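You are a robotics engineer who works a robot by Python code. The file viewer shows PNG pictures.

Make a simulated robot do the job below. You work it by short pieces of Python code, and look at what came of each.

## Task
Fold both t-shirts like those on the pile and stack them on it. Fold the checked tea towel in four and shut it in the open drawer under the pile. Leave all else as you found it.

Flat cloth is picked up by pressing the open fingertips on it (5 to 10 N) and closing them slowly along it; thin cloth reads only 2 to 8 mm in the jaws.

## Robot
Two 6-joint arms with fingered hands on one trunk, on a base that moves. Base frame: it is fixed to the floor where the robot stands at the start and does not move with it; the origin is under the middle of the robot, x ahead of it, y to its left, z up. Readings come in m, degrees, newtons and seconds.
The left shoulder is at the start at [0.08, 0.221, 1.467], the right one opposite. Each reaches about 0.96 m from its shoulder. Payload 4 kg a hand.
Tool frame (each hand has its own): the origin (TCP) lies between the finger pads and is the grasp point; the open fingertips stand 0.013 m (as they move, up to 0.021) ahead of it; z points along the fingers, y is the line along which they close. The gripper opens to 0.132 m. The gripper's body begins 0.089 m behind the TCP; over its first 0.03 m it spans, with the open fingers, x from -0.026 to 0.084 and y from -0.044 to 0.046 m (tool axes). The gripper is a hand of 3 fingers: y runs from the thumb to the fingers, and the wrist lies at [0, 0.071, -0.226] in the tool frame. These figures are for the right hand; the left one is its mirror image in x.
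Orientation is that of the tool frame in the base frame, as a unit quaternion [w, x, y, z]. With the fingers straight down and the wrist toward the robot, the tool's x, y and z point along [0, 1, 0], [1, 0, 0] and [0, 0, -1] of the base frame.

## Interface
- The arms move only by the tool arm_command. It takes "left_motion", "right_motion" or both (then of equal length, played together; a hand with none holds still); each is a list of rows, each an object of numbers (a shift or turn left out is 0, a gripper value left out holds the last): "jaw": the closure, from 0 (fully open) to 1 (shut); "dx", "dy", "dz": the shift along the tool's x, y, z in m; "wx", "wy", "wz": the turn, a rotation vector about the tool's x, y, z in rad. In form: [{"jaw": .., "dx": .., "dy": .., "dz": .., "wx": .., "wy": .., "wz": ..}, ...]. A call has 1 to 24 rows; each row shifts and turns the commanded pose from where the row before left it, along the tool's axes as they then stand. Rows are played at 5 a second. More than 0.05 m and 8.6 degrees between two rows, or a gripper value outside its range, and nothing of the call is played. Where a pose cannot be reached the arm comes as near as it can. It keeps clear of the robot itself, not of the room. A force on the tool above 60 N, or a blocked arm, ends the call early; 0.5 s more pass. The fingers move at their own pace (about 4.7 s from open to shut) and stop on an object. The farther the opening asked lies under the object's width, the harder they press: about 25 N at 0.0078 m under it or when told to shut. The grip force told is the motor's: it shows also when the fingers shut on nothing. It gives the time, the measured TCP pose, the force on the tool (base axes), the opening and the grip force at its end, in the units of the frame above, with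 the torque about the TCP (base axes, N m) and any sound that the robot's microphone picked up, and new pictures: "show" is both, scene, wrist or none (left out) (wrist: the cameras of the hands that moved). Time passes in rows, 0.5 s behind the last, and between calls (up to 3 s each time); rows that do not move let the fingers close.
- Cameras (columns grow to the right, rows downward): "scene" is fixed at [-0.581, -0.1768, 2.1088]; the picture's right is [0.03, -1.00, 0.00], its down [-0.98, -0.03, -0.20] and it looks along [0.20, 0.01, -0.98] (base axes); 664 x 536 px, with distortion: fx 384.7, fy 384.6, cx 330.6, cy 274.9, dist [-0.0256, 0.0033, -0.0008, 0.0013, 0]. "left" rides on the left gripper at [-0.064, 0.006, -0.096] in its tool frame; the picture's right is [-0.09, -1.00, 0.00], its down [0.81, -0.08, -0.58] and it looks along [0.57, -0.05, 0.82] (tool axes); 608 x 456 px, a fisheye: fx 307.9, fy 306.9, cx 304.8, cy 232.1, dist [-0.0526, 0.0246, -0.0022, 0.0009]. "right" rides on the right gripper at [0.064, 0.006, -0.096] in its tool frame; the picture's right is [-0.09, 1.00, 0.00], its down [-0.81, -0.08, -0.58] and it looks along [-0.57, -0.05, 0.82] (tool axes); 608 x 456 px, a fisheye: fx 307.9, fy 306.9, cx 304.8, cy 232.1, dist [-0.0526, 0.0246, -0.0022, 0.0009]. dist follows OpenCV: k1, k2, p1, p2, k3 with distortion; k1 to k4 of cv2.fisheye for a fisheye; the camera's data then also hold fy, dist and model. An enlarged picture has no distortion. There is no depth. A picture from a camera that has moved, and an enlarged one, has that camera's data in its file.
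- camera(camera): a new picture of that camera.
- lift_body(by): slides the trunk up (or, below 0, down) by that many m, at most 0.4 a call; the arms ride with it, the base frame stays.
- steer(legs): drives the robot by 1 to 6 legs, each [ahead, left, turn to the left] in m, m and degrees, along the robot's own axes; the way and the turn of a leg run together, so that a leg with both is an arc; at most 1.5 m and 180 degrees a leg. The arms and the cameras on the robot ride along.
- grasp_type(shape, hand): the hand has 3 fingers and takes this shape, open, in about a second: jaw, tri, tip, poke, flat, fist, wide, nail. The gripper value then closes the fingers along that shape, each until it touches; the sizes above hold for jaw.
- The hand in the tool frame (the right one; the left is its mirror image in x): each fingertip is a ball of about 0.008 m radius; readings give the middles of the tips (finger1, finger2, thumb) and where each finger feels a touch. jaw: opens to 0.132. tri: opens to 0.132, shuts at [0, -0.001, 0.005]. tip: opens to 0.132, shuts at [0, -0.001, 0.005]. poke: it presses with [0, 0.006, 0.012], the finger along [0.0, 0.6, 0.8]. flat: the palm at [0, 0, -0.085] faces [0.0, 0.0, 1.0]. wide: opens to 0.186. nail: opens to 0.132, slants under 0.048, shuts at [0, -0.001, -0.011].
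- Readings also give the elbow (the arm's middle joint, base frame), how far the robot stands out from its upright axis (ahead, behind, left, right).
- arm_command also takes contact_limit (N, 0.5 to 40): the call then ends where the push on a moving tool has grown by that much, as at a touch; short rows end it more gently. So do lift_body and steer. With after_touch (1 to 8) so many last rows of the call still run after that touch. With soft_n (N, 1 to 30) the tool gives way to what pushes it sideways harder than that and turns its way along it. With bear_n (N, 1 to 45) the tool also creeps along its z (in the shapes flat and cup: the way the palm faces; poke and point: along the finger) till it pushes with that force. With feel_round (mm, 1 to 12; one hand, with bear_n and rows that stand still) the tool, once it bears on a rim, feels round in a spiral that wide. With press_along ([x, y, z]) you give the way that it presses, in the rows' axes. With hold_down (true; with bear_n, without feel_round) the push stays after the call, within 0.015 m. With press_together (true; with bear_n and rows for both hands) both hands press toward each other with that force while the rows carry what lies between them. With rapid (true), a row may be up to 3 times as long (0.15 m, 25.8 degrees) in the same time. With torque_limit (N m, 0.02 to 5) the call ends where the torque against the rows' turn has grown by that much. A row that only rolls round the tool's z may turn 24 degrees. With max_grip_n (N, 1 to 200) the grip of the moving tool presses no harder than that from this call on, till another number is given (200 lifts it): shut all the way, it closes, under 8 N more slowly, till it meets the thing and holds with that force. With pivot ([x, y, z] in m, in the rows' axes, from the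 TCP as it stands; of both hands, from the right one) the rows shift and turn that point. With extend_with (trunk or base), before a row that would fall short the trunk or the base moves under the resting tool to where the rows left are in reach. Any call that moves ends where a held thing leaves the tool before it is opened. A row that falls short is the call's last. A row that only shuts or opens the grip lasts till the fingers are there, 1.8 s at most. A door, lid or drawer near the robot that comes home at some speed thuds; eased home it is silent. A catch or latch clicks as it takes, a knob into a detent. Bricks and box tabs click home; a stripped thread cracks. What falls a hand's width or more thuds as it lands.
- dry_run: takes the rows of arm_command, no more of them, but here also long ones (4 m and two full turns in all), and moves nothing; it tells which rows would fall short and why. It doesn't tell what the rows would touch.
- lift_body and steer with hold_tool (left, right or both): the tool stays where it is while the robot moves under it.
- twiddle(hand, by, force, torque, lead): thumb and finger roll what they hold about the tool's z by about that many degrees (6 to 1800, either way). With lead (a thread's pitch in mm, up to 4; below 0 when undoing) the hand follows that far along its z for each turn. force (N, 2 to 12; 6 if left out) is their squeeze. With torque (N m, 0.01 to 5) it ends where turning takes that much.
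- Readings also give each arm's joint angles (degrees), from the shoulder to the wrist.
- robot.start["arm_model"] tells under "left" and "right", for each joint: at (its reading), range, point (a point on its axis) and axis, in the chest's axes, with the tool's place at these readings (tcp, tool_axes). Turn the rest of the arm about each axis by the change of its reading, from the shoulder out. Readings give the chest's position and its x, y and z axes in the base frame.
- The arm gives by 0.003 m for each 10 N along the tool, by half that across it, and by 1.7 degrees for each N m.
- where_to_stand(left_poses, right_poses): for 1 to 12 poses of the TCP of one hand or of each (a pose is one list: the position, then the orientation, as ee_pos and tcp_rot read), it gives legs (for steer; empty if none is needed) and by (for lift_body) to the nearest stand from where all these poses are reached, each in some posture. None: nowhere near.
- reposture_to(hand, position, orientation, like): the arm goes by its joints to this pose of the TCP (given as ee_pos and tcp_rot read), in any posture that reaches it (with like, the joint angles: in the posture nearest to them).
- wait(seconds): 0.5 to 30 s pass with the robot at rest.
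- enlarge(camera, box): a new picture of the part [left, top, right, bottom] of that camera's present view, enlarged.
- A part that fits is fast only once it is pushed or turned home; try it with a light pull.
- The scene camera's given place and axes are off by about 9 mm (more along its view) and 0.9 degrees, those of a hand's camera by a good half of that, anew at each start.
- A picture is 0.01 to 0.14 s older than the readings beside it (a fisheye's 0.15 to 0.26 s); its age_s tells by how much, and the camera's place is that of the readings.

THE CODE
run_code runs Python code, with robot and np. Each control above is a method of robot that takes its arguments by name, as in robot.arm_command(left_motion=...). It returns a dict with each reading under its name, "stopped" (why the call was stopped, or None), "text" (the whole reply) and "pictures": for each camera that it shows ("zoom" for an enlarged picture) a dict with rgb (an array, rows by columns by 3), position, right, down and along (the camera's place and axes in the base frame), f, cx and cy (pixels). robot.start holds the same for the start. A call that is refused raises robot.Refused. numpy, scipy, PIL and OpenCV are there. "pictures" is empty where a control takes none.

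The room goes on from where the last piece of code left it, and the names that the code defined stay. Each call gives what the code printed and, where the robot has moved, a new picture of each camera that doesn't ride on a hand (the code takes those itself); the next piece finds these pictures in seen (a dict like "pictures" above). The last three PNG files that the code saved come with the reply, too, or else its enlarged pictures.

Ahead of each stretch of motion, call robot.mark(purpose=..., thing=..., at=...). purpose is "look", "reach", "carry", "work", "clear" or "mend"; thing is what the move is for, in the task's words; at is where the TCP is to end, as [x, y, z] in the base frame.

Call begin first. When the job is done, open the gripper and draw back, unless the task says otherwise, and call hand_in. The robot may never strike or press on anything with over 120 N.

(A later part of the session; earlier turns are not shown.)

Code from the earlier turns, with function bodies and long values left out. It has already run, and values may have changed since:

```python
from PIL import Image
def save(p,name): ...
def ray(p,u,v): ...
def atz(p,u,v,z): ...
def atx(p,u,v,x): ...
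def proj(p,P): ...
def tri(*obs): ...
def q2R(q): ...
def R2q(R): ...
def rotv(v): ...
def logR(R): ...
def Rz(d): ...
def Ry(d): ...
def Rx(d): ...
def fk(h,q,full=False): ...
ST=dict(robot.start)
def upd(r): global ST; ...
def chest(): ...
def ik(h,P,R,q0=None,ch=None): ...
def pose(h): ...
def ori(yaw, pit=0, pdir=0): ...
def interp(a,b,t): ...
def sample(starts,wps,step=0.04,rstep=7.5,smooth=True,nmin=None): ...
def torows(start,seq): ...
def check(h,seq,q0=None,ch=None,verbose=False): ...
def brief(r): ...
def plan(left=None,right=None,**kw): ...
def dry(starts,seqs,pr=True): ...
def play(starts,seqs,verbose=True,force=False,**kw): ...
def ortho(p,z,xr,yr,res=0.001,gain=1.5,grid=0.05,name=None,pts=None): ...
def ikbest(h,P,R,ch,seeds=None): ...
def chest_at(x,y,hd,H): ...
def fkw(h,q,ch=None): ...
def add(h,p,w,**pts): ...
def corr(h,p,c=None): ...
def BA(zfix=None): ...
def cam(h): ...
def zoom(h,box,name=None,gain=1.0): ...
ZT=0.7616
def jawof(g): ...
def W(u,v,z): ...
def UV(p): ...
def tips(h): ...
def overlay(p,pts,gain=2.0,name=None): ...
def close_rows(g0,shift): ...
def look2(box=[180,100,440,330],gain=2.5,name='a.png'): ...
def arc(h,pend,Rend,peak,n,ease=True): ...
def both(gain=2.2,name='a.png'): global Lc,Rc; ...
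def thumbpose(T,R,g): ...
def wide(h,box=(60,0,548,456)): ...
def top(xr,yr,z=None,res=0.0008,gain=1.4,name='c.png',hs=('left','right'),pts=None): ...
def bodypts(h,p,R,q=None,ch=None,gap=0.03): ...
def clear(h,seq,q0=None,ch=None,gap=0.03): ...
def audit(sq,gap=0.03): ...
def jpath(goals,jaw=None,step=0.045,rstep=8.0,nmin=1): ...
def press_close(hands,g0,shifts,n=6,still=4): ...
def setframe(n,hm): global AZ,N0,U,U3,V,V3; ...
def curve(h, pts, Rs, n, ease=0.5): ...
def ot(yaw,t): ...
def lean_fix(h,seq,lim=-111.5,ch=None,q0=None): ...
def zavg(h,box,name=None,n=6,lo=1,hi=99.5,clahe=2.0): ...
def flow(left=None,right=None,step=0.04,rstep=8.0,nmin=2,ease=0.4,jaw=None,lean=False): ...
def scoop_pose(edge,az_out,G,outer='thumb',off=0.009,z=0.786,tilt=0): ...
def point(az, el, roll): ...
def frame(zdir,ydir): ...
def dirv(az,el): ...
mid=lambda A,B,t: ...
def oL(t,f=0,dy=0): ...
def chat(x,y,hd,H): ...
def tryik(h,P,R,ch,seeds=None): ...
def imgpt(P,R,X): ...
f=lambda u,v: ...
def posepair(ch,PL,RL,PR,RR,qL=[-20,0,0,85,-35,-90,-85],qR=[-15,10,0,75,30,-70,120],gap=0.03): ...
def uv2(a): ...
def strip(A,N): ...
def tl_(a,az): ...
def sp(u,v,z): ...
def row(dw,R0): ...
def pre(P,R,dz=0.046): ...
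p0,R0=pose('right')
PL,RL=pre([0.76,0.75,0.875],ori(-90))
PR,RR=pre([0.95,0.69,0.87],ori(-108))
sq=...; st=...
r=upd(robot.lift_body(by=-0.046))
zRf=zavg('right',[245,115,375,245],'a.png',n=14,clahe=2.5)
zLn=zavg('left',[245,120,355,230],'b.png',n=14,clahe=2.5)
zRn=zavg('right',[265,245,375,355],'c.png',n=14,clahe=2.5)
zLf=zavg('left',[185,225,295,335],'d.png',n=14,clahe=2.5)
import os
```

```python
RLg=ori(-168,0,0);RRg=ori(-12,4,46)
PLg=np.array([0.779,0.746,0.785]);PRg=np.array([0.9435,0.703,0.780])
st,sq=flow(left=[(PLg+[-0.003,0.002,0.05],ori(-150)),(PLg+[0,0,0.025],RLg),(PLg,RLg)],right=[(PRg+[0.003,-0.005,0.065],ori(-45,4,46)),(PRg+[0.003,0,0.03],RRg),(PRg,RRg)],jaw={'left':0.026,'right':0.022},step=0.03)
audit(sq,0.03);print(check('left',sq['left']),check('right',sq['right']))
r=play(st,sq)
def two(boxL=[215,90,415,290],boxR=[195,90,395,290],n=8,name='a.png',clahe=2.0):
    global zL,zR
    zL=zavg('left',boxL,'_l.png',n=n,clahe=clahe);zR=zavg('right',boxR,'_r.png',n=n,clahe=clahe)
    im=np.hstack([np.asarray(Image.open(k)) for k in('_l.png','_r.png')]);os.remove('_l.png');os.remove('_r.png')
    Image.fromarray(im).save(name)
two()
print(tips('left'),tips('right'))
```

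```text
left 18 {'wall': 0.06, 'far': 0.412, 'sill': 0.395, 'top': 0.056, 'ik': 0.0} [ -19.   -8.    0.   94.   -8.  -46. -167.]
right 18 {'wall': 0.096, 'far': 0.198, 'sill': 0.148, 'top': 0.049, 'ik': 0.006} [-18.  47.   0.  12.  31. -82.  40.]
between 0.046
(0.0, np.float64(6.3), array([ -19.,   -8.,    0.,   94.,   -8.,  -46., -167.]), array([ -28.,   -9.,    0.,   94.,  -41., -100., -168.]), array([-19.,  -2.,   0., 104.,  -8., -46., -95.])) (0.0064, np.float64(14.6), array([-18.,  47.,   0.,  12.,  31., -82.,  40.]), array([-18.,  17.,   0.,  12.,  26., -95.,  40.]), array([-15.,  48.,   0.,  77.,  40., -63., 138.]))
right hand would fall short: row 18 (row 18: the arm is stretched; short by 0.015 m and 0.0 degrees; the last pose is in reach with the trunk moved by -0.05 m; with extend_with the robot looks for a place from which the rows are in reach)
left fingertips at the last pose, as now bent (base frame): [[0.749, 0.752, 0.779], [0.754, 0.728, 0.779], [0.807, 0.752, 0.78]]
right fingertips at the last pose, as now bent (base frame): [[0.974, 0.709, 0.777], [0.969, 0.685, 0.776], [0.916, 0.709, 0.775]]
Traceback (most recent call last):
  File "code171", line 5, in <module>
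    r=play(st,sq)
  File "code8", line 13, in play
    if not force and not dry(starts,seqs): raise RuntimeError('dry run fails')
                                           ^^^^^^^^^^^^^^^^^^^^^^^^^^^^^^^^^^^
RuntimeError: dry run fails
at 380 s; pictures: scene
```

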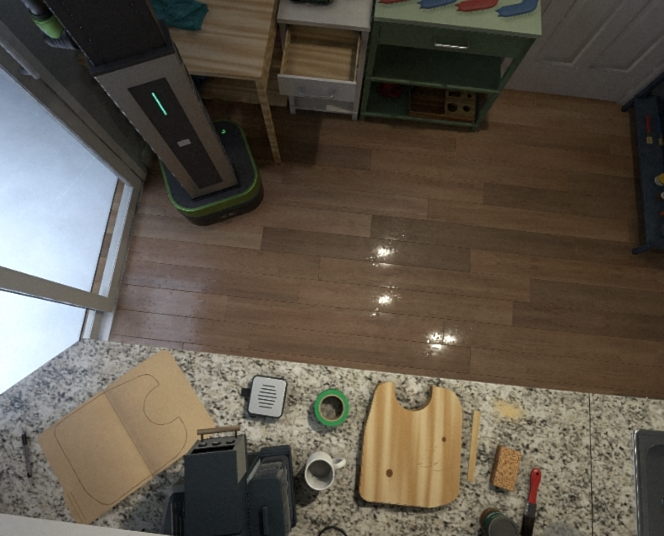

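```python
st,sq=flow(left=[(PLg+[0,0,0.08],RLg)],right=[(PRg+[0.002,0,0.08],RRg)],jaw={'left':0.026,'right':0.022},step=0.03)
audit(sq,0.03);print(check('left',sq['left']),check('right',sq['right']))
r=play(st,sq)
r=upd(robot.lift_body(by=-0.05));brief(r)
st,sq=flow(left=[(PLg,RLg)],right=[(PRg,RRg)],step=0.015)
r=play(st,sq)
def two(boxL=[215,90,415,290],boxR=[195,90,395,290],n=8,name='a.png',clahe=2.0):
    global zL,zR
    zL=zavg('left',boxL,'_l.png',n=n,clahe=clahe);zR=zavg('right',boxR,'_r.png',n=n,clahe=clahe)
    im=np.hstack([np.asarray(Image.open(k)) for k in('_l.png','_r.png')]);os.remove('_l.png');os.remove('_r.png')
    Image.fromarray(im).save(name)
two()
print(tips('left'),tips('right'))
```

```text
left 15 {'wall': 0.06, 'far': 0.412, 'sill': 0.396, 'top': 0.136, 'ik': 0.0} [ -19.   -9.    0.  108.   -7.  -60. -169.]
right 15 {'wall': 0.097, 'far': 0.199, 'sill': 0.149, 'top': 0.129, 'ik': 0.0} [ -17.   35.    0.   48.   32. -105.   53.]
between 0.047
(0.0, np.float64(6.6), array([ -19.,   -9.,    0.,  108.,   -7.,  -60., -169.]), array([ -28.,   -9.,    0.,  103.,  -41., -100., -169.]), array([-19.,  -2.,   0., 108.,  -7., -60., -95.])) (0.0, np.float64(6.9), array([ -17.,   35.,    0.,   48.,   32., -105.,   53.]), array([ -18.,   17.,    0.,   48.,   26., -105.,   53.]), array([-16.,  35.,   0.,  77.,  40., -63., 138.]))
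t=384.1 stopped=None
 left p=[0.7796, 0.7465, 0.8646] F=[-0.7, -0.2, -0.1] gap=0.0242 gf=0.0 q=[-19.3, -9.3, 0.0, 108.5, -6.9, -59.8, -169.6]
 right p=[0.946, 0.7029, 0.8605] F=[0.0, -0.9, 0.3] gap=0.0226 gf=0.0 q=[-17.4, 34.8, 0.0, 49.1, 32.0, -104.9, 52.9]
t=385.4 stopped=None
 left p=[0.7792, 0.746, 0.8146] F=[-0.1, -0.2, 0.3] gap=0.0242 gf=0.0 q=[-19.3, -9.3, 0.0, 108.5, -6.9, -59.8, -169.5]
 right p=[0.946, 0.7025, 0.8109] F=[-0.3, -1.0, 0.4] gap=0.0226 gf=0.0 q=[-17.4, 34.8, 0.0, 49.1, 32.0, -105.0, 53.0]
t=386.4 stopped=None
 left p=[0.7794, 0.7463, 0.7849] F=[0.0, -0.3, 0.5] gap=0.0242 gf=0.1 q=[-19.2, -9.5, 0.0, 103.7, -7.2, -54.4, -168.8]
 right p=[0.9435, 0.7031, 0.7802] F=[-0.4, -0.5, 1.1] gap=0.0226 gf=0.1 q=[-17.7, 36.3, 0.0, 41.2, 31.1, -99.2, 49.7]
[[0.7565 0.7537 0.7796]
 [0.761  0.7303 0.7801]
 [0.8009 0.7508 0.7813]] [[0.9644 0.7114 0.7773]
 [0.9601 0.6872 0.7754]
 [0.9246 0.7069 0.7749]]
at 386 s; pictures: scene, a.png
```

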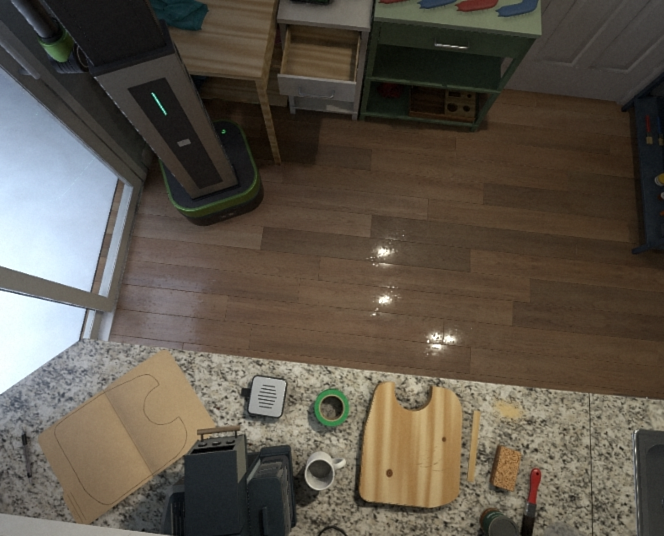

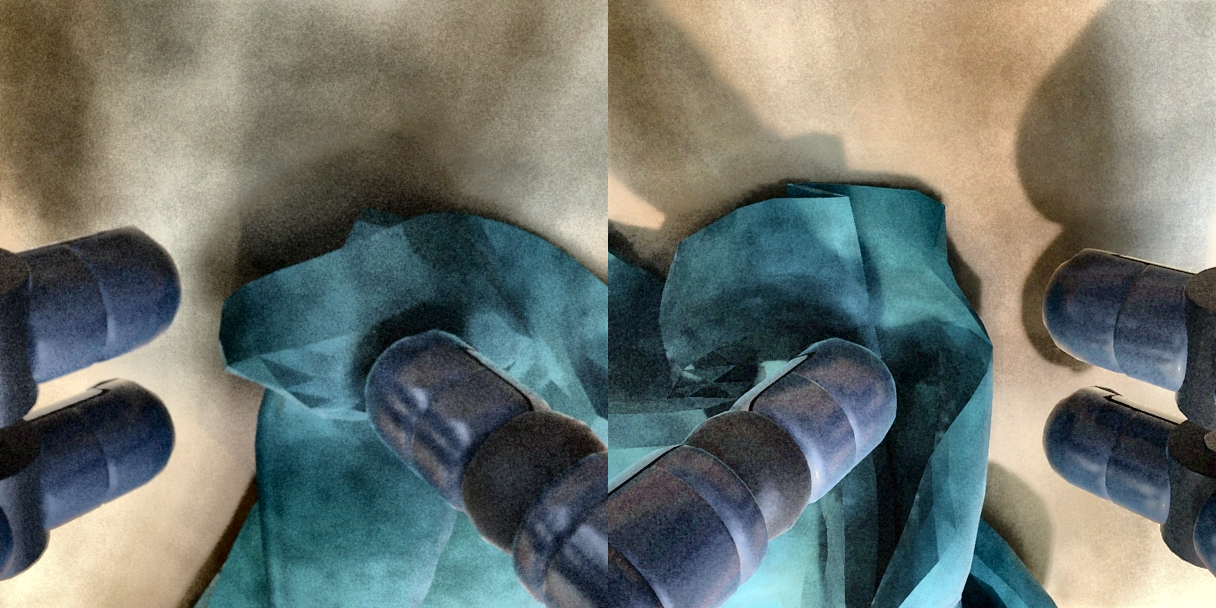

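```python
rl=[dict(dz=0.003)]+close_rows(0.024,-0.008);rr=[dict(dz=0.002)]+close_rows(0.0226,-0.008)
while len(rl)<len(rr): rl.append(dict(jaw=1.0))
while len(rr)<len(rl): rr.append(dict(jaw=1.0))
r=upd(robot.arm_command(left_motion=rl,right_motion=rr));brief(r);print(ST['left_fingertips'],ST['right_fingertips'])
pl,Rl=pose('left');pr,Rr=pose('right')
st,sq=flow(left=[(pl+[-0.004,0,0.02],Rl),([0.772,0.748,0.818],ori(-165))],right=[(pr+[0.004,0,0.02],Rr),([0.955,0.706,0.815],ori(-14,10,46))],step=0.012)
audit(sq,0.02)
r=play(st,sq)
two([150,60,470,380],[140,60,460,380])
```

```text
t=388.5 stopped=None
 left p=[0.7873, 0.7479, 0.7823] F=[-0.7, -0.3, 0.6] gap=0.0 gf=24.7 q=[-19.0, -8.3, 0.0, 102.1, -7.1, -54.0, -169.0]
 right p=[0.9356, 0.7055, 0.7782] F=[-0.8, -0.7, 1.9] gap=0.0 gf=24.9 q=[-18.4, 35.3, 0.0, 42.6, 31.4, -99.2, 50.5]
[[-0.0118, 0.0043, 0.007], [0.0124, 0.0058, 0.0057], [0.0, -0.0068, 0.0045]] [[0.012, 0.0012, 0.0048], [-0.012, 0.0062, 0.0073], [0.0001, -0.0044, 0.0036]]
left 5 {'wall': 0.058, 'far': 0.407, 'sill': 0.397, 'top': 0.062, 'ik': 0.0} [ -20.  -10.    0.  110.   -9.  -61. -166.]
right 5 {'wall': 0.095, 'far': 0.205, 'sill': 0.155, 'top': 0.058, 'ik': 0.0} [ -17.   31.    0.   56.   33. -102.   52.]
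between 0.038
t=390.3 stopped=None
 left p=[0.7726, 0.7478, 0.8175] F=[-0.3, -0.2, -0.1] gap=0.0 gf=25.4 q=[-19.5, -10.2, 0.0, 109.9, -9.1, -60.6, -165.8]
 right p=[0.9552, 0.7058, 0.8144] F=[-0.6, -1.5, -0.4] gap=0.0 gf=25.0 q=[-16.7, 31.0, 0.0, 56.3, 32.8, -102.5, 52.5]
at 391 s; pictures: scene, a.png
```

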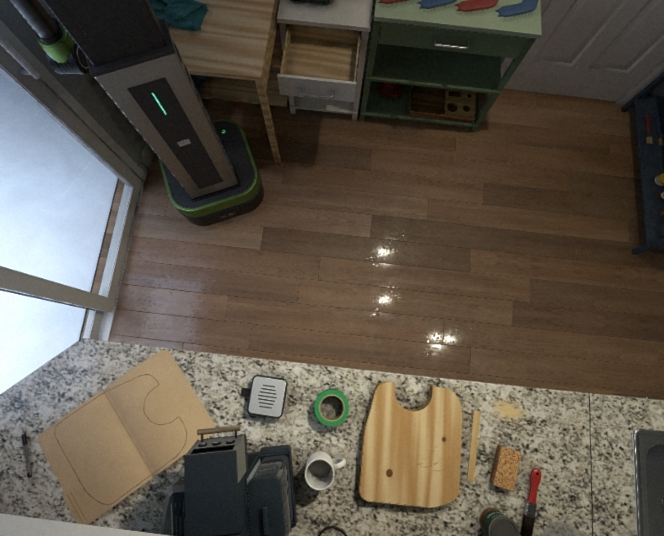

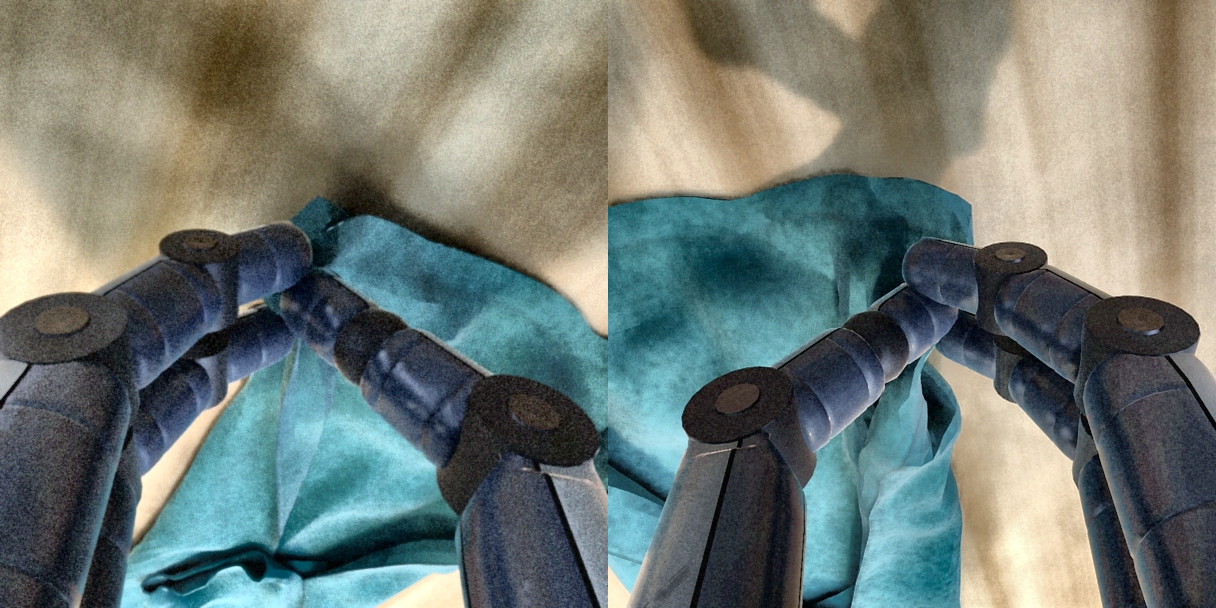

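```python
st,sq=flow(left=[([0.754,0.765,0.832],ori(-160,6,90))],right=[([0.972,0.735,0.832],ori(-14,22,50))],step=0.01)
audit(sq,0.02);print(check('right',sq['right']))
r=play(st,sq,contact_limit=4)
both(name='b.png')
two([150,60,470,380],[140,60,460,380])
```

```text
left 5 {'wall': 0.054, 'far': 0.425, 'sill': 0.412, 'top': 0.091, 'ik': 0.0} [ -22.  -12.    0.  114.  -19.  -63. -160.]
right 5 {'wall': 0.089, 'far': 0.206, 'sill': 0.156, 'top': 0.083, 'ik': 0.0} [-17.  28.   0.  63.  35. -96.  48.]
between 0.068
(0.0, np.float64(1.8), array([-17.,  28.,   0.,  63.,  35., -96.,  48.]), array([ -17.,   28.,    0.,   57.,   33., -101.,   48.]), array([-17.,  31.,   0.,  63.,  35., -96.,  52.]))
t=392.9 stopped=None
 left p=[0.7538, 0.7651, 0.8318] F=[-0.2, -0.4, 0.0] gap=0.0 gf=24.7 q=[-21.8, -12.6, 0.0, 113.8, -19.6, -63.5, -159.2]
 right p=[0.9718, 0.735, 0.832] F=[-0.7, -2.9, -1.0] gap=0.0 gf=25.4 q=[-16.8, 27.5, 0.0, 63.7, 34.9, -95.7, 48.1]
at 393 s; pictures: scene, b.png, a.png
```

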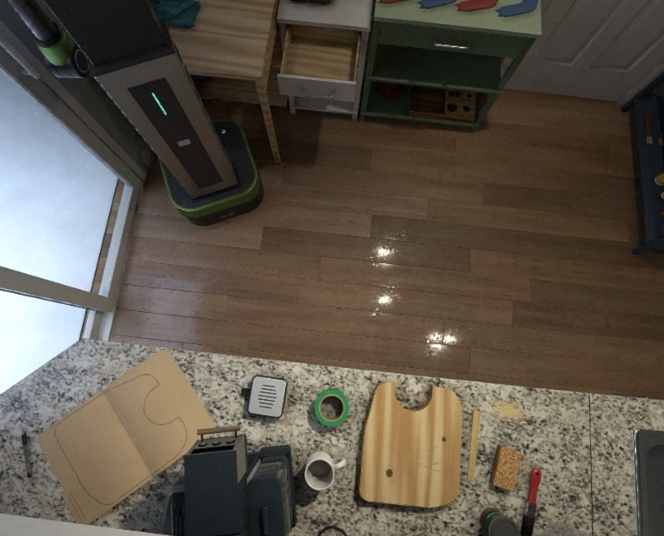

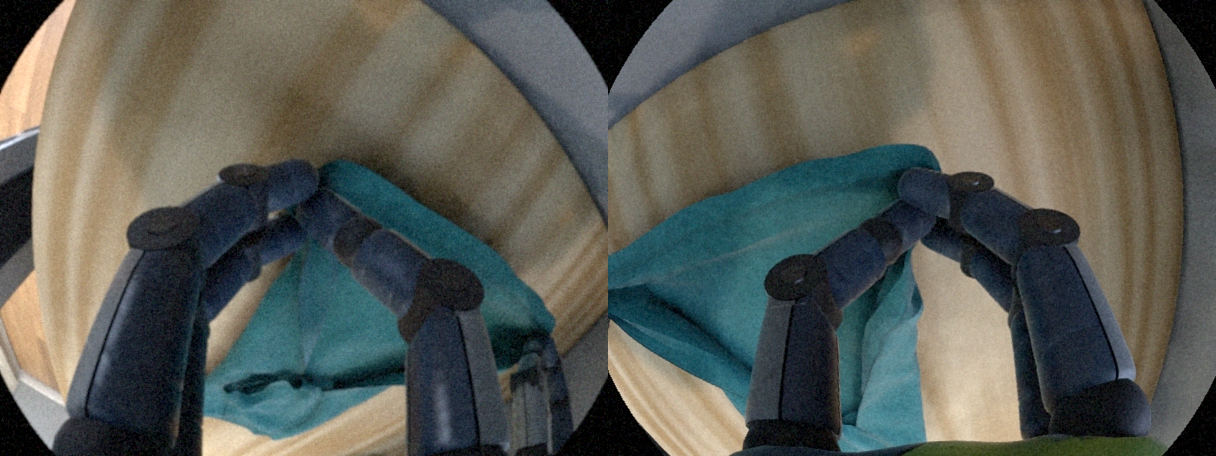

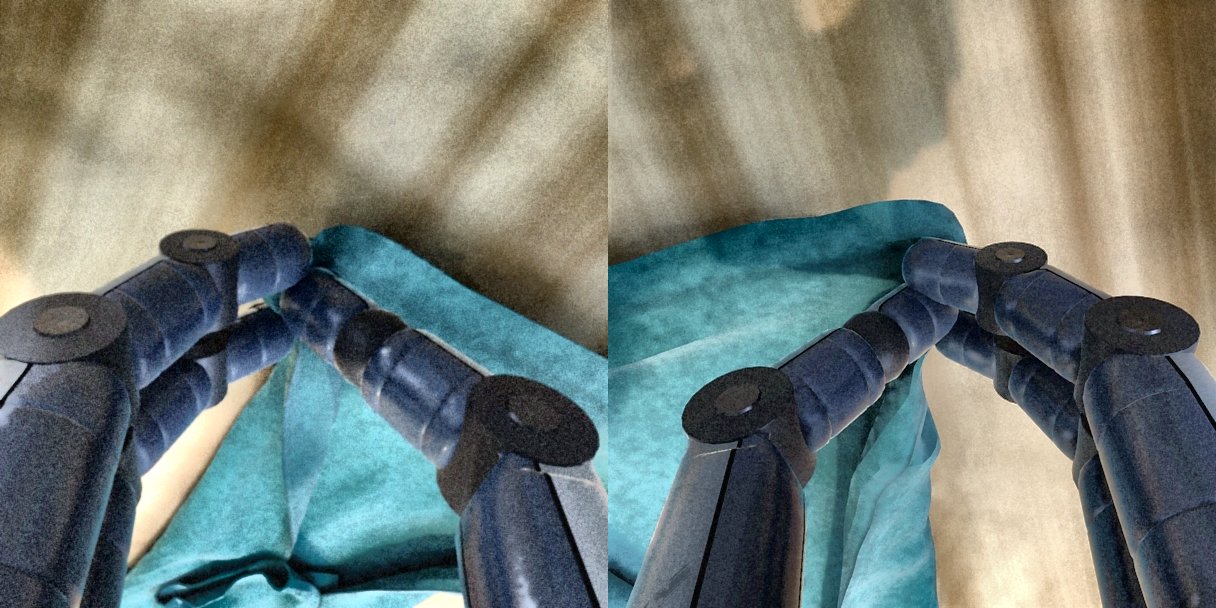

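```python
zs=zavg('scene',[140,0,230,45],'a.png',n=8,clahe=2)
top((0.68,1.02),(0.34,0.84),z=ZT+0.006,res=0.0008,gain=3.5,name='c.png')
im=ortho(zs,ZT+0.004,(0.68,0.95),(0.34,0.60),res=0.0006,gain=2.5,name='b.png',grid=0.02)
```

```text
at 393 s; pictures: a.png, c.png, b.png
```

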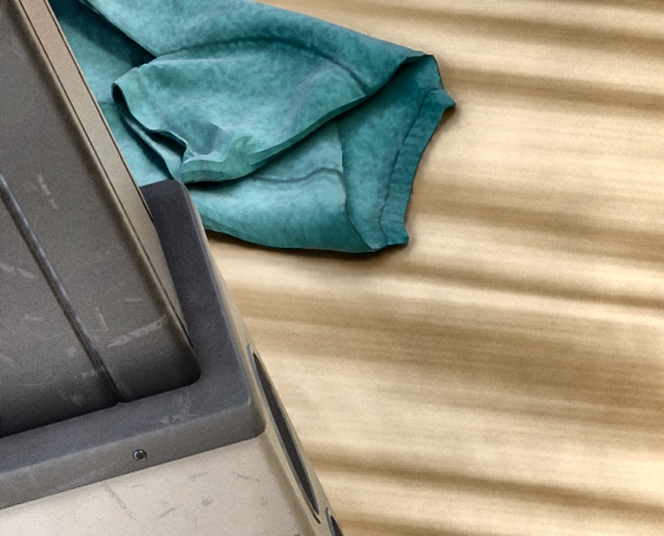

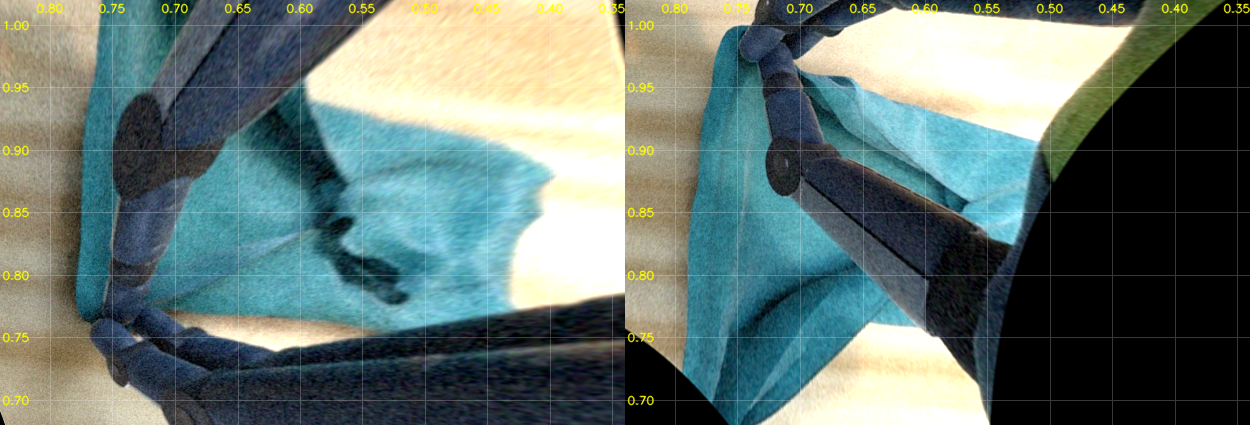

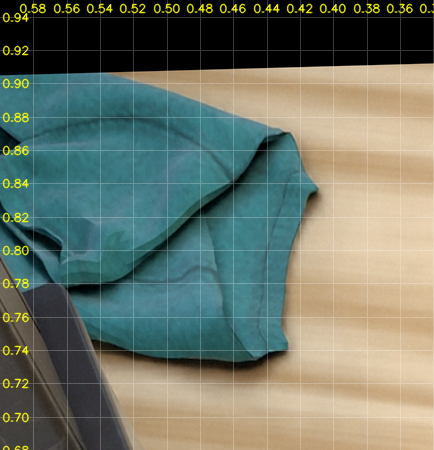

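```python
Ax=80.0;C0=np.array([0.875,0.762])
def Hm(v,z,u=0): return np.r_[C0+v*uv2(Ax-90)+u*uv2(Ax),z]
st,sq=flow(left=[(Hm(-0.11,0.787,-0.003),ori(-145,8,10))],right=[(Hm(0.11,0.785,0.002),ori(-25,20,50))],step=0.012)
audit(sq,0.02);print(check('right',sq['right']),check('left',sq['left']))
r=play(st,sq)
st,sq=flow(left=[(Hm(-0.11,0.79,-0.003),ori(-125,25,0))],right=[(Hm(0.098,0.803,0.0),ori(-32,15,50)),(Hm(0.062,0.815,0.002),ori(-42,8,50)),(Hm(0.03,0.806,0.003),ori(-50,2,50)),(Hm(0.01,0.787,0.003),ori(-55,0,50))],step=0.014)
audit(sq,0.03);print(check('right',sq['right']),check('left',sq['left']),dry(st,sq))
both(name='b.png')
```

```text
left 5 {'wall': 0.041, 'far': 0.443, 'sill': 0.428, 'top': 0.05, 'ik': 0.0} [ -19.  -14.    0.  106.  -27.  -52. -138.]
right 5 {'wall': 0.076, 'far': 0.204, 'sill': 0.154, 'top': 0.049, 'ik': 0.0} [-16.  33.   0.  46.  39. -83.  50.]
between 0.093
(0.0, np.float64(4.0), array([-16.,  33.,   0.,  46.,  39., -83.,  50.]), array([-17.,  28.,   0.,  46.,  36., -94.,  48.]), array([-16.,  33.,   0.,  61.,  39., -83.,  50.])) (0.0, np.float64(5.0), array([ -19.,  -14.,    0.,  106.,  -27.,  -52., -138.]), array([ -21.,  -14.,    0.,  106.,  -27.,  -61., -156.]), array([ -19.,  -13.,    0.,  112.,  -20.,  -52., -138.]))
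t=394.4 stopped=None
 left p=[0.7661, 0.7779, 0.7871] F=[-0.6, -0.8, 0.5] gap=0.0 gf=25.0 q=[-18.9, -14.3, 0.0, 106.5, -26.7, -51.3, -138.0]
 right p=[0.9838, 0.7444, 0.7843] F=[-0.8, -2.5, -0.2] gap=0.0 gf=24.4 q=[-16.2, 32.3, 0.0, 47.3, 39.2, -83.1, 49.9]
left 11 {'wall': 0.041, 'far': 0.446, 'sill': 0.44, 'top': 0.039, 'ik': 0.0} [-21. -20.   0. 107. -46. -46. -97.]
right 11 {'wall': 0.053, 'far': 0.204, 'sill': 0.154, 'top': 0.056, 'ik': 0.0} [-25.  28.   0.  56.  40. -78.  95.]
between 0.055
(0.0, np.float64(5.7), array([-25.,  28.,   0.,  56.,  40., -78.,  95.]), array([-25.,  28.,   0.,  48.,  40., -86.,  53.]), array([-16.,  33.,   0.,  58.,  41., -78.,  95.])) (0.0, np.float64(4.5), array([-21., -20.,   0., 107., -46., -46., -97.]), array([ -21.,  -20.,    0.,  106.,  -46.,  -51., -136.]), array([-19., -14.,   0., 107., -28., -46., -97.])) True
at 394 s; pictures: scene, b.png
```

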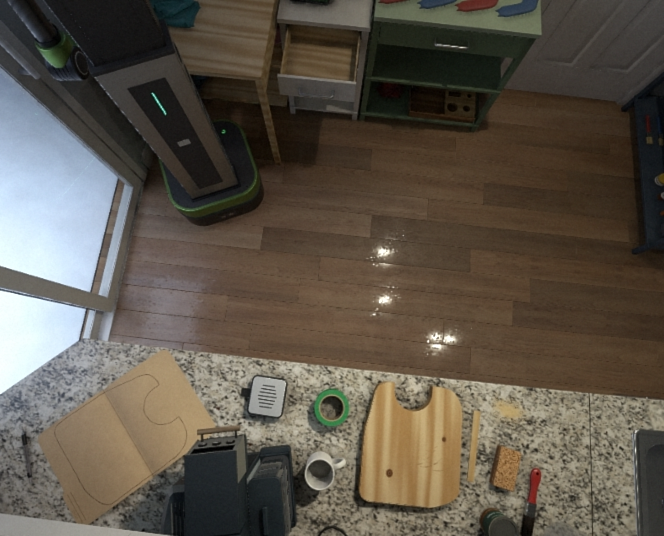

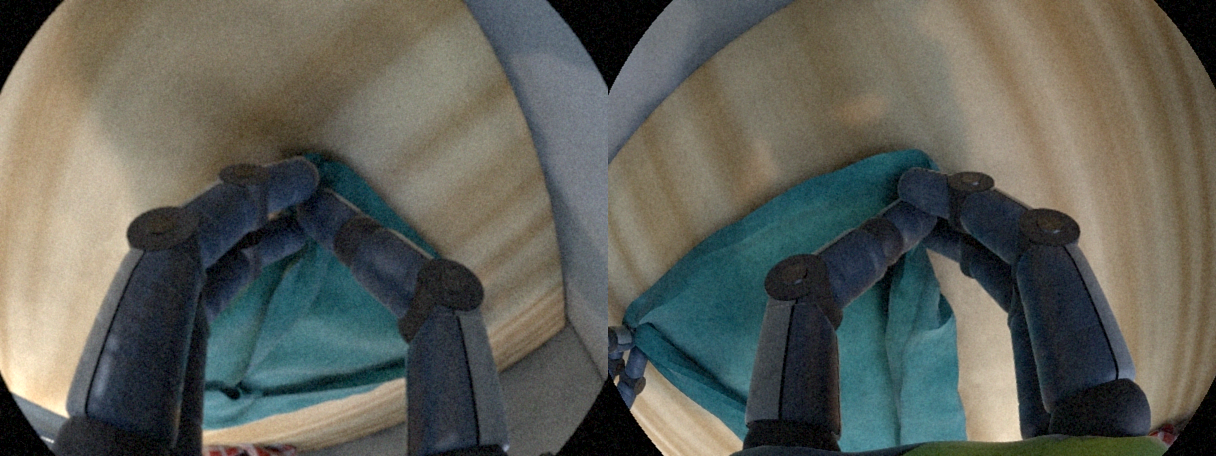

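```python
robot.mark(purpose='work',thing='teal t-shirt: fold the far side in again at the hem',at=Hm(0.01,0.787,0.003).tolist())
r=play(st,sq)
both(name='b.png')
two([170,90,450,370],[150,60,450,360])
```

```text
t=397.2 stopped=None
 left p=[0.7657, 0.7785, 0.7897] F=[-1.1, -1.2, 0.3] gap=0.0 gf=24.7 q=[-20.9, -20.4, 0.0, 107.1, -45.7, -45.5, -97.8]
 right p=[0.8853, 0.7636, 0.787] F=[0.0, -1.0, 0.8] gap=0.0 gf=25.5 q=[-25.1, 27.5, 0.0, 56.9, 40.0, -77.8, 95.3]
at 398 s; pictures: scene, b.png, a.png
```

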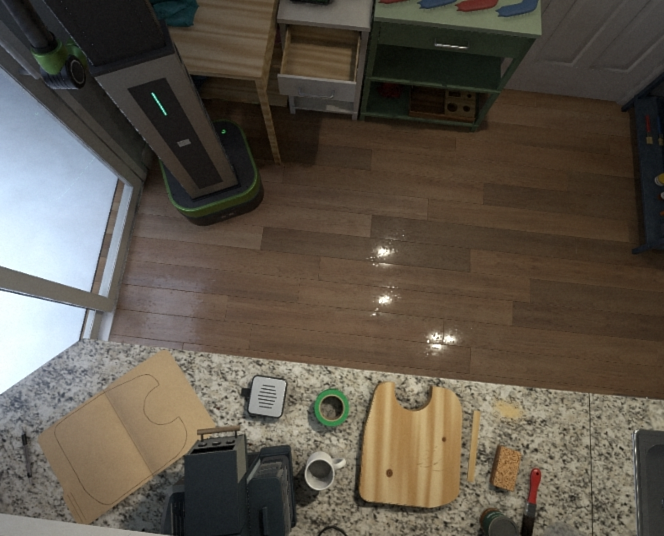

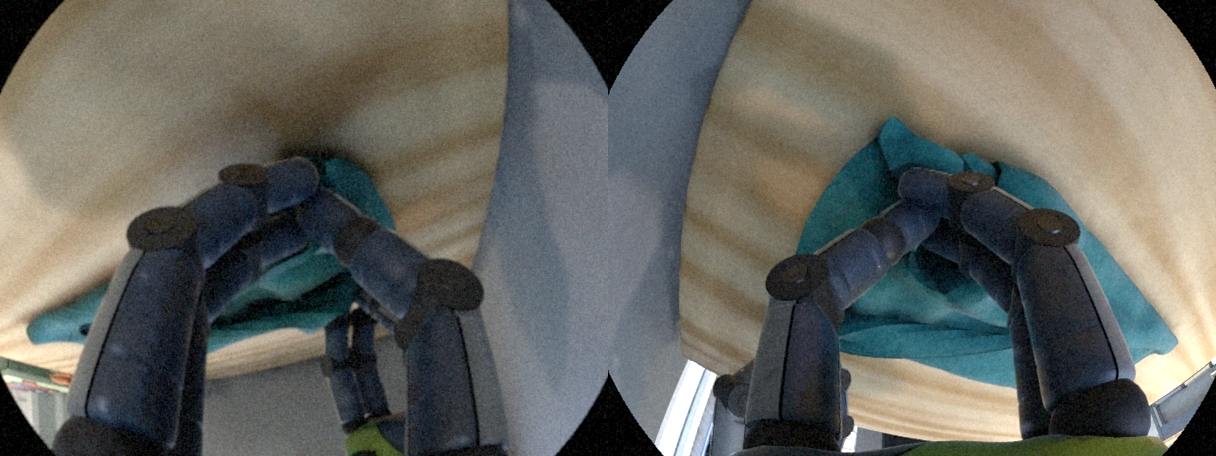

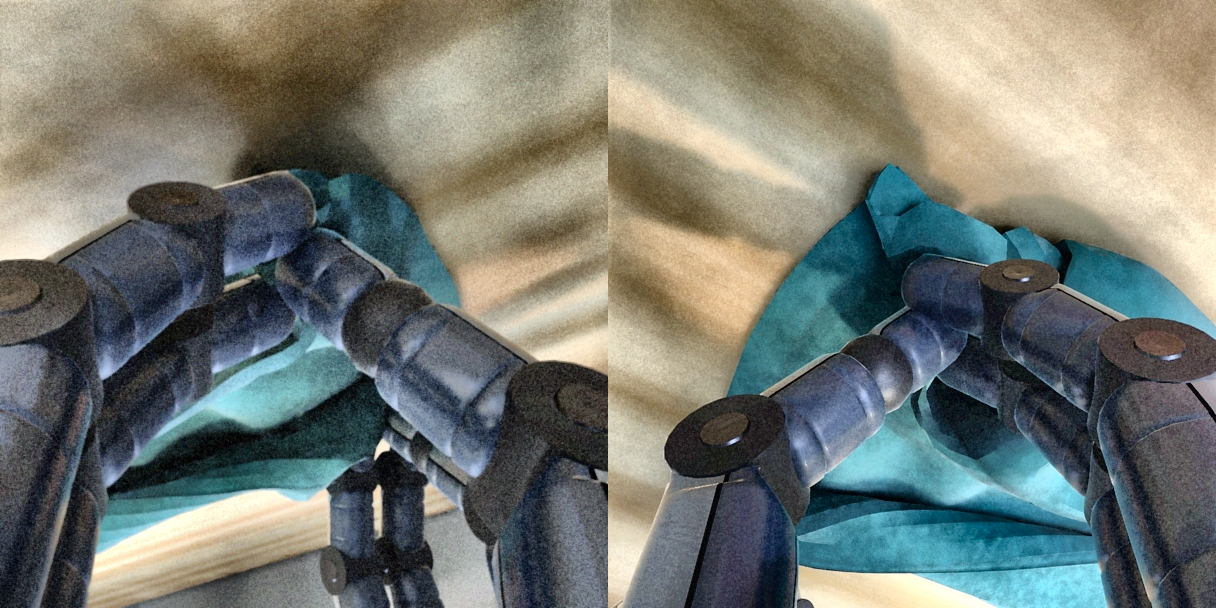

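```python
Rr=ori(-55,0,50)
st,sq=plan(right=[(Hm(0.004,0.787,0.006),Rr,jawof(0.026)),(Hm(-0.006,0.788,0.014),Rr,jawof(0.026)),(Hm(-0.018,0.796,0.022),Rr,jawof(0.026))],step=0.008)
audit(sq,0.026)
r=play(st,sq)
st,sq=flow(right=[(Hm(-0.012,0.83,0.015),Rr),(Hm(0.06,0.90,-0.05),ori(-100,10,100))],jaw={'right':0.07},step=0.03)
audit(sq,0.06);print(check('right',sq['right']))
r=play(st,sq)
zR=zavg('right',[170,50,470,350],'a.png',n=10)
top((0.70,1.02),(0.38,0.86),z=ZT+0.008,res=0.0007,gain=2.8,name='c.png',hs=('right',))
```

```text
right 6 {'wall': 0.032, 'far': 0.284, 'sill': 0.234, 'top': 0.059, 'ik': 0.0} [-29.  28.   0.  58.  40. -77.  99.]
between 0.031
t=399.3 stopped=None
 left p=[0.7658, 0.7786, 0.7898] F=[-0.9, -1.2, 0.3] gap=0.0 gf=25.3 q=[-20.9, -20.4, 0.0, 107.2, -45.7, -45.5, -97.9]
 right p=[0.8608, 0.7866, 0.7959] F=[-0.3, -0.1, 0.1] gap=0.0267 gf=0.1 q=[-28.6, 27.9, 0.0, 57.8, 39.3, -76.8, 99.8]
right 8 {'wall': 0.037, 'far': 0.238, 'sill': 0.188, 'top': 0.093, 'ik': 0.0} [-16.  14.   0.  93.  35. -71. 139.]
between 0.03
(0.0, np.float64(6.7), array([-16.,  14.,   0.,  93.,  35., -71., 139.]), array([-28.,  14.,   0.,  64.,  35., -82., 102.]), array([-16.,  27.,   0.,  93.,  39., -71., 139.]))
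t=401.3 stopped=None
 left p=[0.766, 0.7782, 0.7899] F=[-1.1, -1.2, 0.4] gap=0.0 gf=24.8 q=[-20.8, -20.4, 0.0, 107.1, -45.6, -45.5, -97.9]
 right p=[0.9255, 0.7026, 0.9001] F=[0.1, -0.7, 0.6] gap=0.0698 gf=0.0 q=[-16.2, 13.8, 0.0, 93.5, 35.1, -71.1, 138.8]
at 401 s; pictures: scene, a.png, c.png
```

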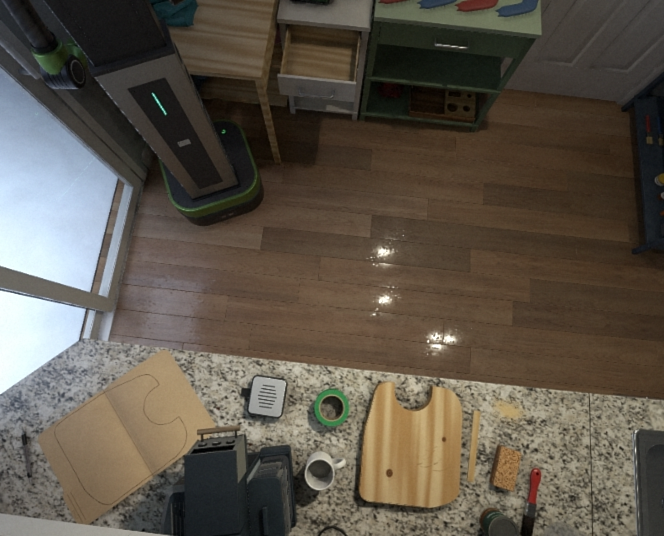

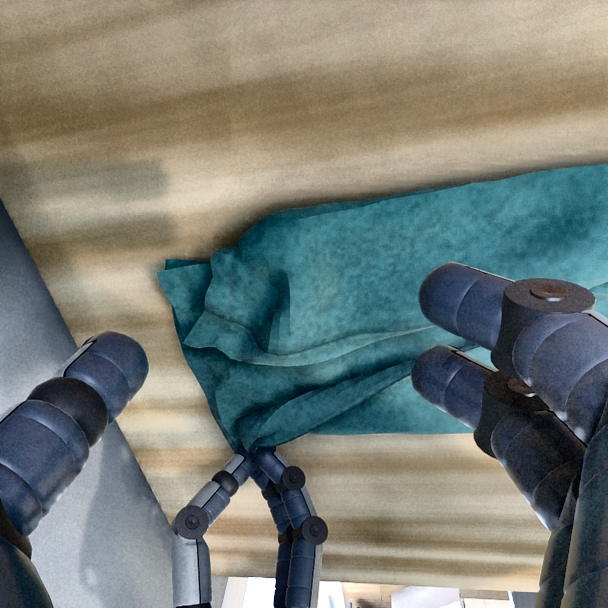

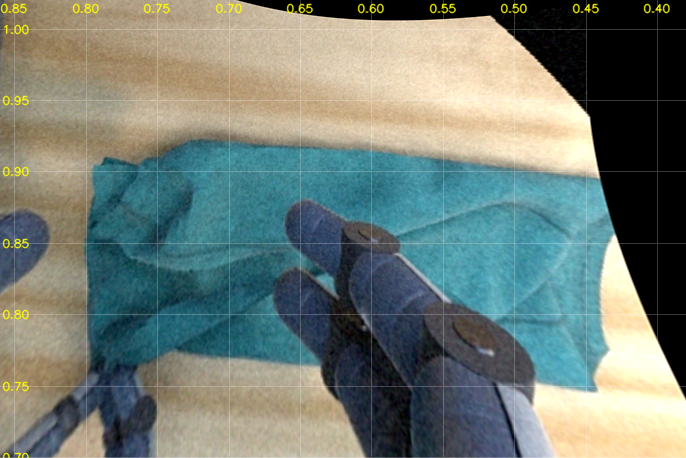

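```python
robot.mark(purpose='work',thing='teal t-shirt: fold the near side in again at the hem',at=[0.838,0.779,0.79])
st,sq=flow(left=[([0.782,0.779,0.806],ori(-130,20,0)),([0.81,0.779,0.809],ori(-138,14,0)),([0.836,0.779,0.792],ori(-145,10,0))],right=[([0.99,0.68,0.885],ori(-105,15,120))],step=0.012)
audit(sq,0.05);print(check('right',sq['right']),check('left',sq['left']))
r=play(st,sq)
def rview(X,s=60,name='a.png',n=10,rot=True,h='right'):
    c=proj(cam(h),np.array([X]))[0];x0=int(np.clip(c[0]-s,0,608-2*s));y0=int(np.clip(c[1]-s,0,456-2*s))
    z=zavg(h,[x0,y0,x0+2*s,y0+2*s],name,n=n,clahe=2.5)
    if rot: Image.open(name).rotate(180).save(name)
    return z
zr=rview([0.84,0.76,0.78],70)
top((0.70,1.02),(0.38,0.86),z=ZT+0.008,res=0.0007,gain=2.8,name='c.png',hs=('right',))
```

```text
left 8 {'wall': 0.033, 'far': 0.374, 'sill': 0.373, 'top': 0.046, 'ik': 0.0} [ -18.   -4.    0.   98.  -25.  -50. -138.]
right 8 {'wall': 0.119, 'far': 0.16, 'sill': 0.137, 'top': 0.141, 'ik': 0.0} [ -8.  21.   0.  79.  43. -71. 135.]
between 0.147
(0.0, np.float64(2.1), array([ -8.,  21.,   0.,  79.,  43., -71., 135.]), array([-15.,  15.,   0.,  79.,  36., -71., 135.]), array([ -8.,  21.,   0.,  92.,  43., -71., 138.])) (0.0, np.float64(6.5), array([ -18.,   -4.,    0.,   98.,  -25.,  -50., -138.]), array([ -20.,  -19.,    0.,   98.,  -43.,  -52., -138.]), array([ -18.,   -4.,    0.,  108.,  -25.,  -47., -103.]))
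t=403.5 stopped=None
 left p=[0.8363, 0.7793, 0.793] F=[-0.9, -0.5, 0.9] gap=0.0 gf=25.3 q=[-18.3, -4.7, 0.0, 98.2, -24.8, -50.8, -138.1]
 right p=[0.9905, 0.6793, 0.8859] F=[0.1, -0.7, 1.0] gap=0.0698 gf=0.1 q=[-7.9, 20.9, 0.0, 80.3, 42.2, -71.0, 135.7]
at 403 s; pictures: scene, a.png, c.png
```

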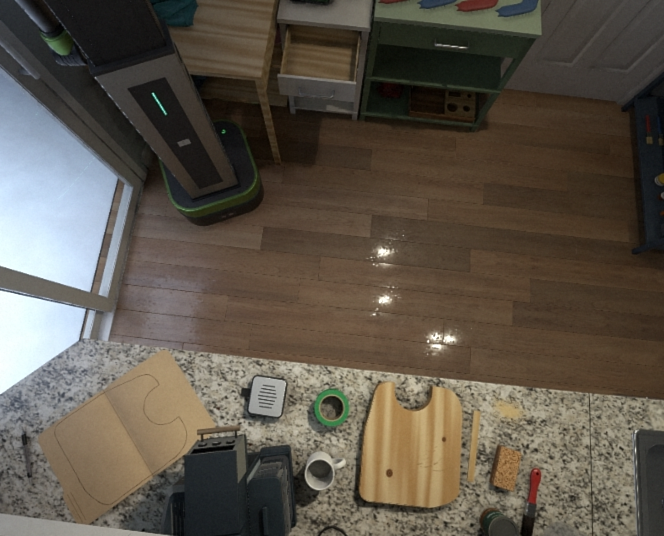

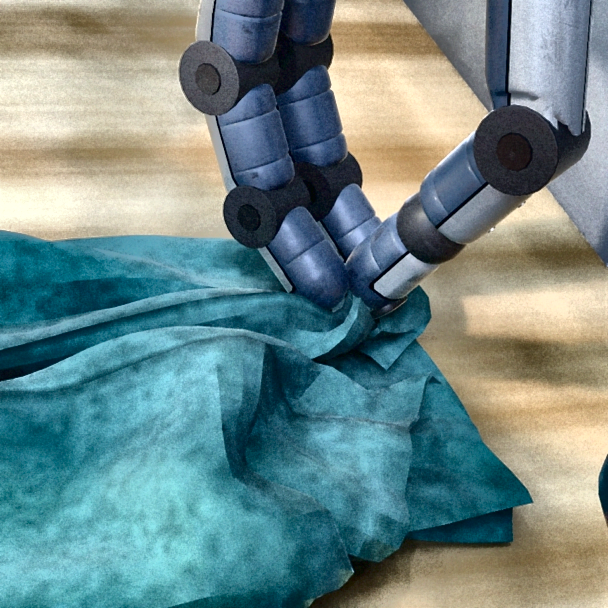

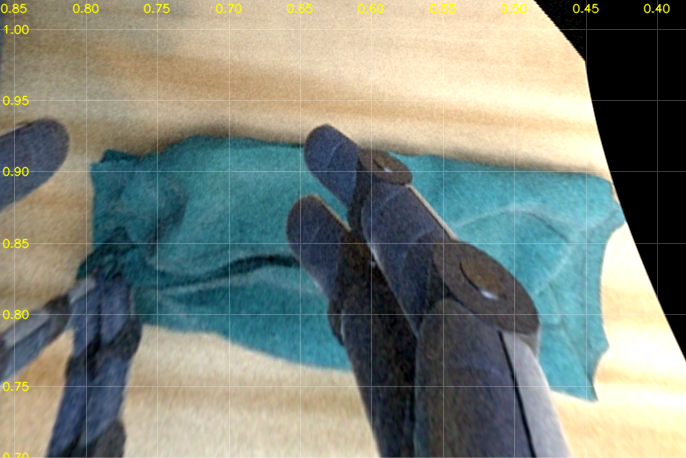

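```python
p0,R0=pose('left')
st,sq=plan(left=[(p0+R0@np.array([0,0.003,0])+[0,0,0.001],R0,jawof(0.018)),(p0+[0.008,0.002,0.006],R0,jawof(0.018)),(p0+[0.018,0.004,0.02],R0,jawof(0.018))],step=0.008)
r=play(st,sq)
st,sq=flow(left=[([0.853,0.782,0.835],ori(-130,5,0)),([0.85,0.778,0.85],ori(-96,0,0))],jaw={'left':0.036},step=0.02)
audit(sq,0.036)
r=play(st,sq)
zr=rview([0.85,0.76,0.78],70,'b.png')
zA=zavg('left',[200,40,420,260],'a.png',n=12,clahe=2.5)
p=cam('left');im=ortho(p,ZT+0.012,(0.75,0.96),(0.62,0.85),res=0.0004,gain=3,name='c.png',grid=0.02)
```

```text
t=405.0 stopped=None
 left p=[0.8543, 0.7834, 0.8124] F=[-0.8, -0.4, 0.1] gap=0.0183 gf=0.0 q=[-17.8, -2.0, 0.0, 98.7, -23.5, -53.4, -140.3]
 right p=[0.9905, 0.6792, 0.8857] F=[0.0, -1.0, 0.7] gap=0.0698 gf=0.0 q=[-8.0, 20.9, 0.0, 80.3, 42.1, -71.0, 135.8]
left 9 {'wall': 0.03, 'far': 0.359, 'sill': 0.311, 'top': 0.081, 'ik': 0.0} [ -23.   11.    0.   91.  -40.  -96. -102.]
between 0.088
t=407.3 stopped=None
 left p=[0.8502, 0.7772, 0.8507] F=[-0.1, -0.4, 0.1] gap=0.036 gf=0.0 q=[-23.4, 11.2, 0.0, 91.4, -40.6, -96.5, -101.7]
 right p=[0.9905, 0.6791, 0.8857] F=[0.2, -0.5, 0.6] gap=0.0698 gf=0.1 q=[-8.0, 20.9, 0.0, 80.4, 42.1, -71.0, 135.8]
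at 407 s; pictures: scene, b.png, a.png, c.png
```

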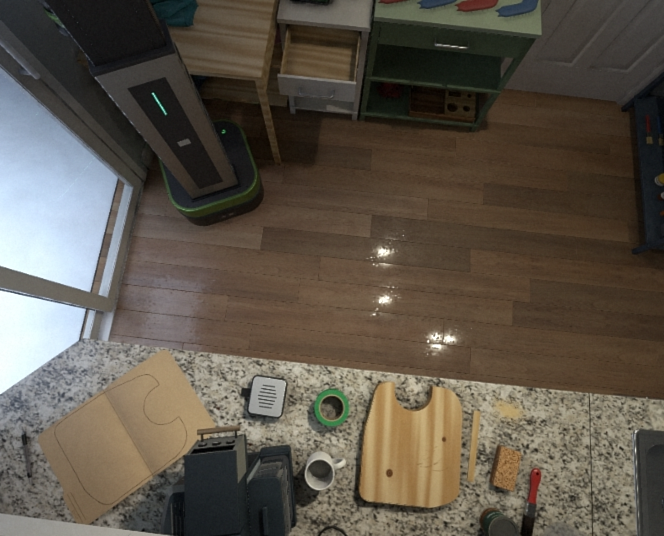

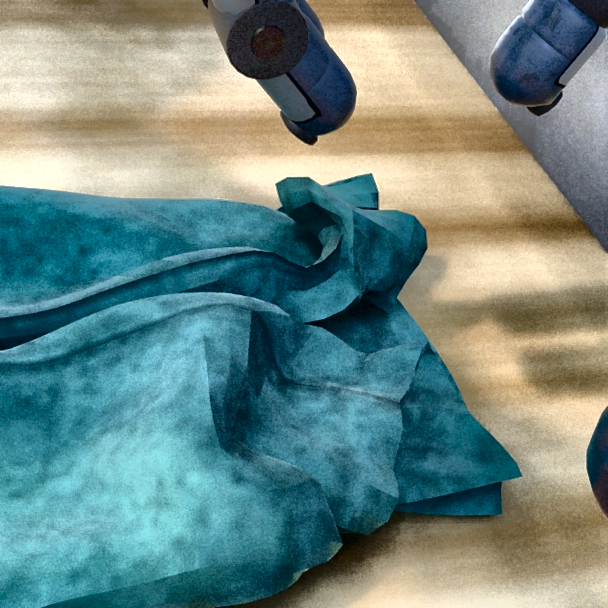

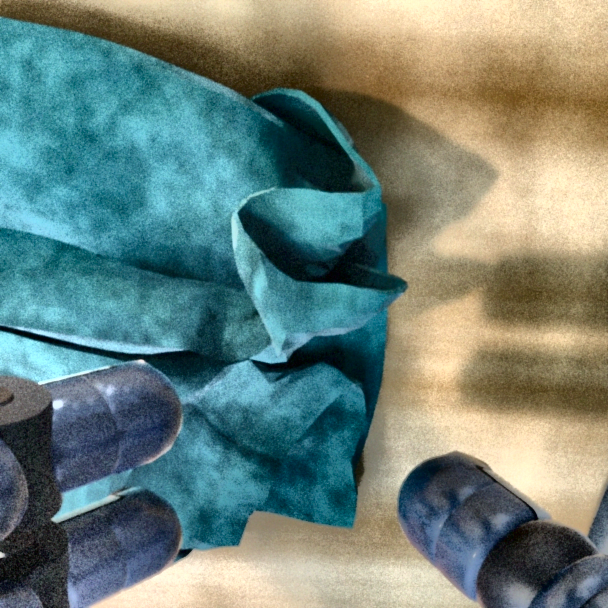

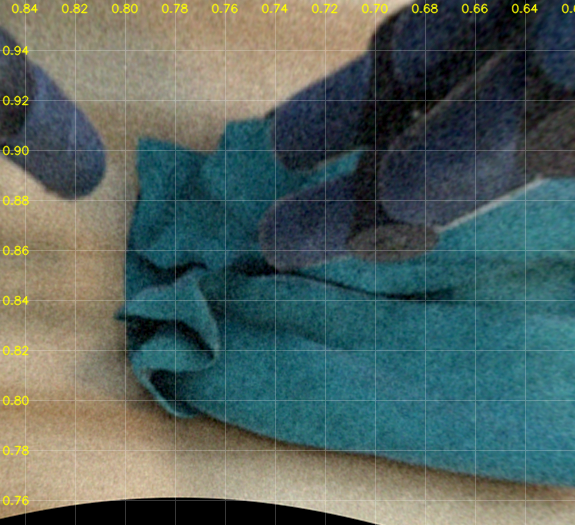

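```python
robot.mark(purpose='reach',thing='teal t-shirt: hem, all layers',at=[0.849,0.782,0.78])
Rg=ori(-95,5,-95)
st,sq=flow(left=[([0.8495,0.780,0.815],Rg),([0.8495,0.7825,0.785],Rg)],jaw={'left':0.037},step=0.02)
audit(sq,0.037);print(check('left',sq['left']))
r=play(st,sq)
r=upd(robot.arm_command(left_motion=[{}]*6,bear_n=8));brief(r);print(tips('left'))
zr=rview([0.85,0.78,0.78],55,'b.png')
zA=zavg('left',[215,90,415,290],'a.png',n=8,clahe=2.5)
```

```text
left 5 {'wall': 0.032, 'far': 0.36, 'sill': 0.31, 'top': 0.051, 'ik': 0.0} [-20.  12.   0.  81. -35. -88. -97.]
between 0.089
(0.0, np.float64(2.8), array([-20.,  12.,   0.,  81., -35., -88., -97.]), array([ -23.,   11.,    0.,   81.,  -39.,  -96., -101.]), array([-20.,  12.,   0.,  90., -35., -88., -97.]))
t=408.7 stopped=None
 left p=[0.8496, 0.7829, 0.784] F=[-0.1, -0.6, 0.5] gap=0.036 gf=0.1 q=[-19.8, 11.2, 0.0, 81.3, -34.5, -87.5, -97.2]
 right p=[0.9905, 0.6792, 0.8857] F=[0.0, -0.8, 0.8] gap=0.0698 gf=0.1 q=[-8.0, 20.9, 0.0, 80.4, 42.1, -71.0, 135.8]
t=410.3 stopped=None
 left p=[0.8493, 0.782, 0.7769] F=[-1.5, 0.7, 9.4] gap=0.0375 gf=0.1 q=[-20.1, 11.4, 0.0, 79.8, -34.8, -86.5, -96.3]
 right p=[0.9902, 0.6791, 0.8859] F=[-0.4, -0.9, 0.7] gap=0.0698 gf=0.2 q=[-8.0, 20.9, 0.0, 80.2, 42.1, -70.9, 135.7]
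[[0.8345 0.7573 0.774 ]
 [0.859  0.7545 0.7742]
 [0.8513 0.808  0.7702]]
at 410 s; pictures: scene, b.png, a.png
```

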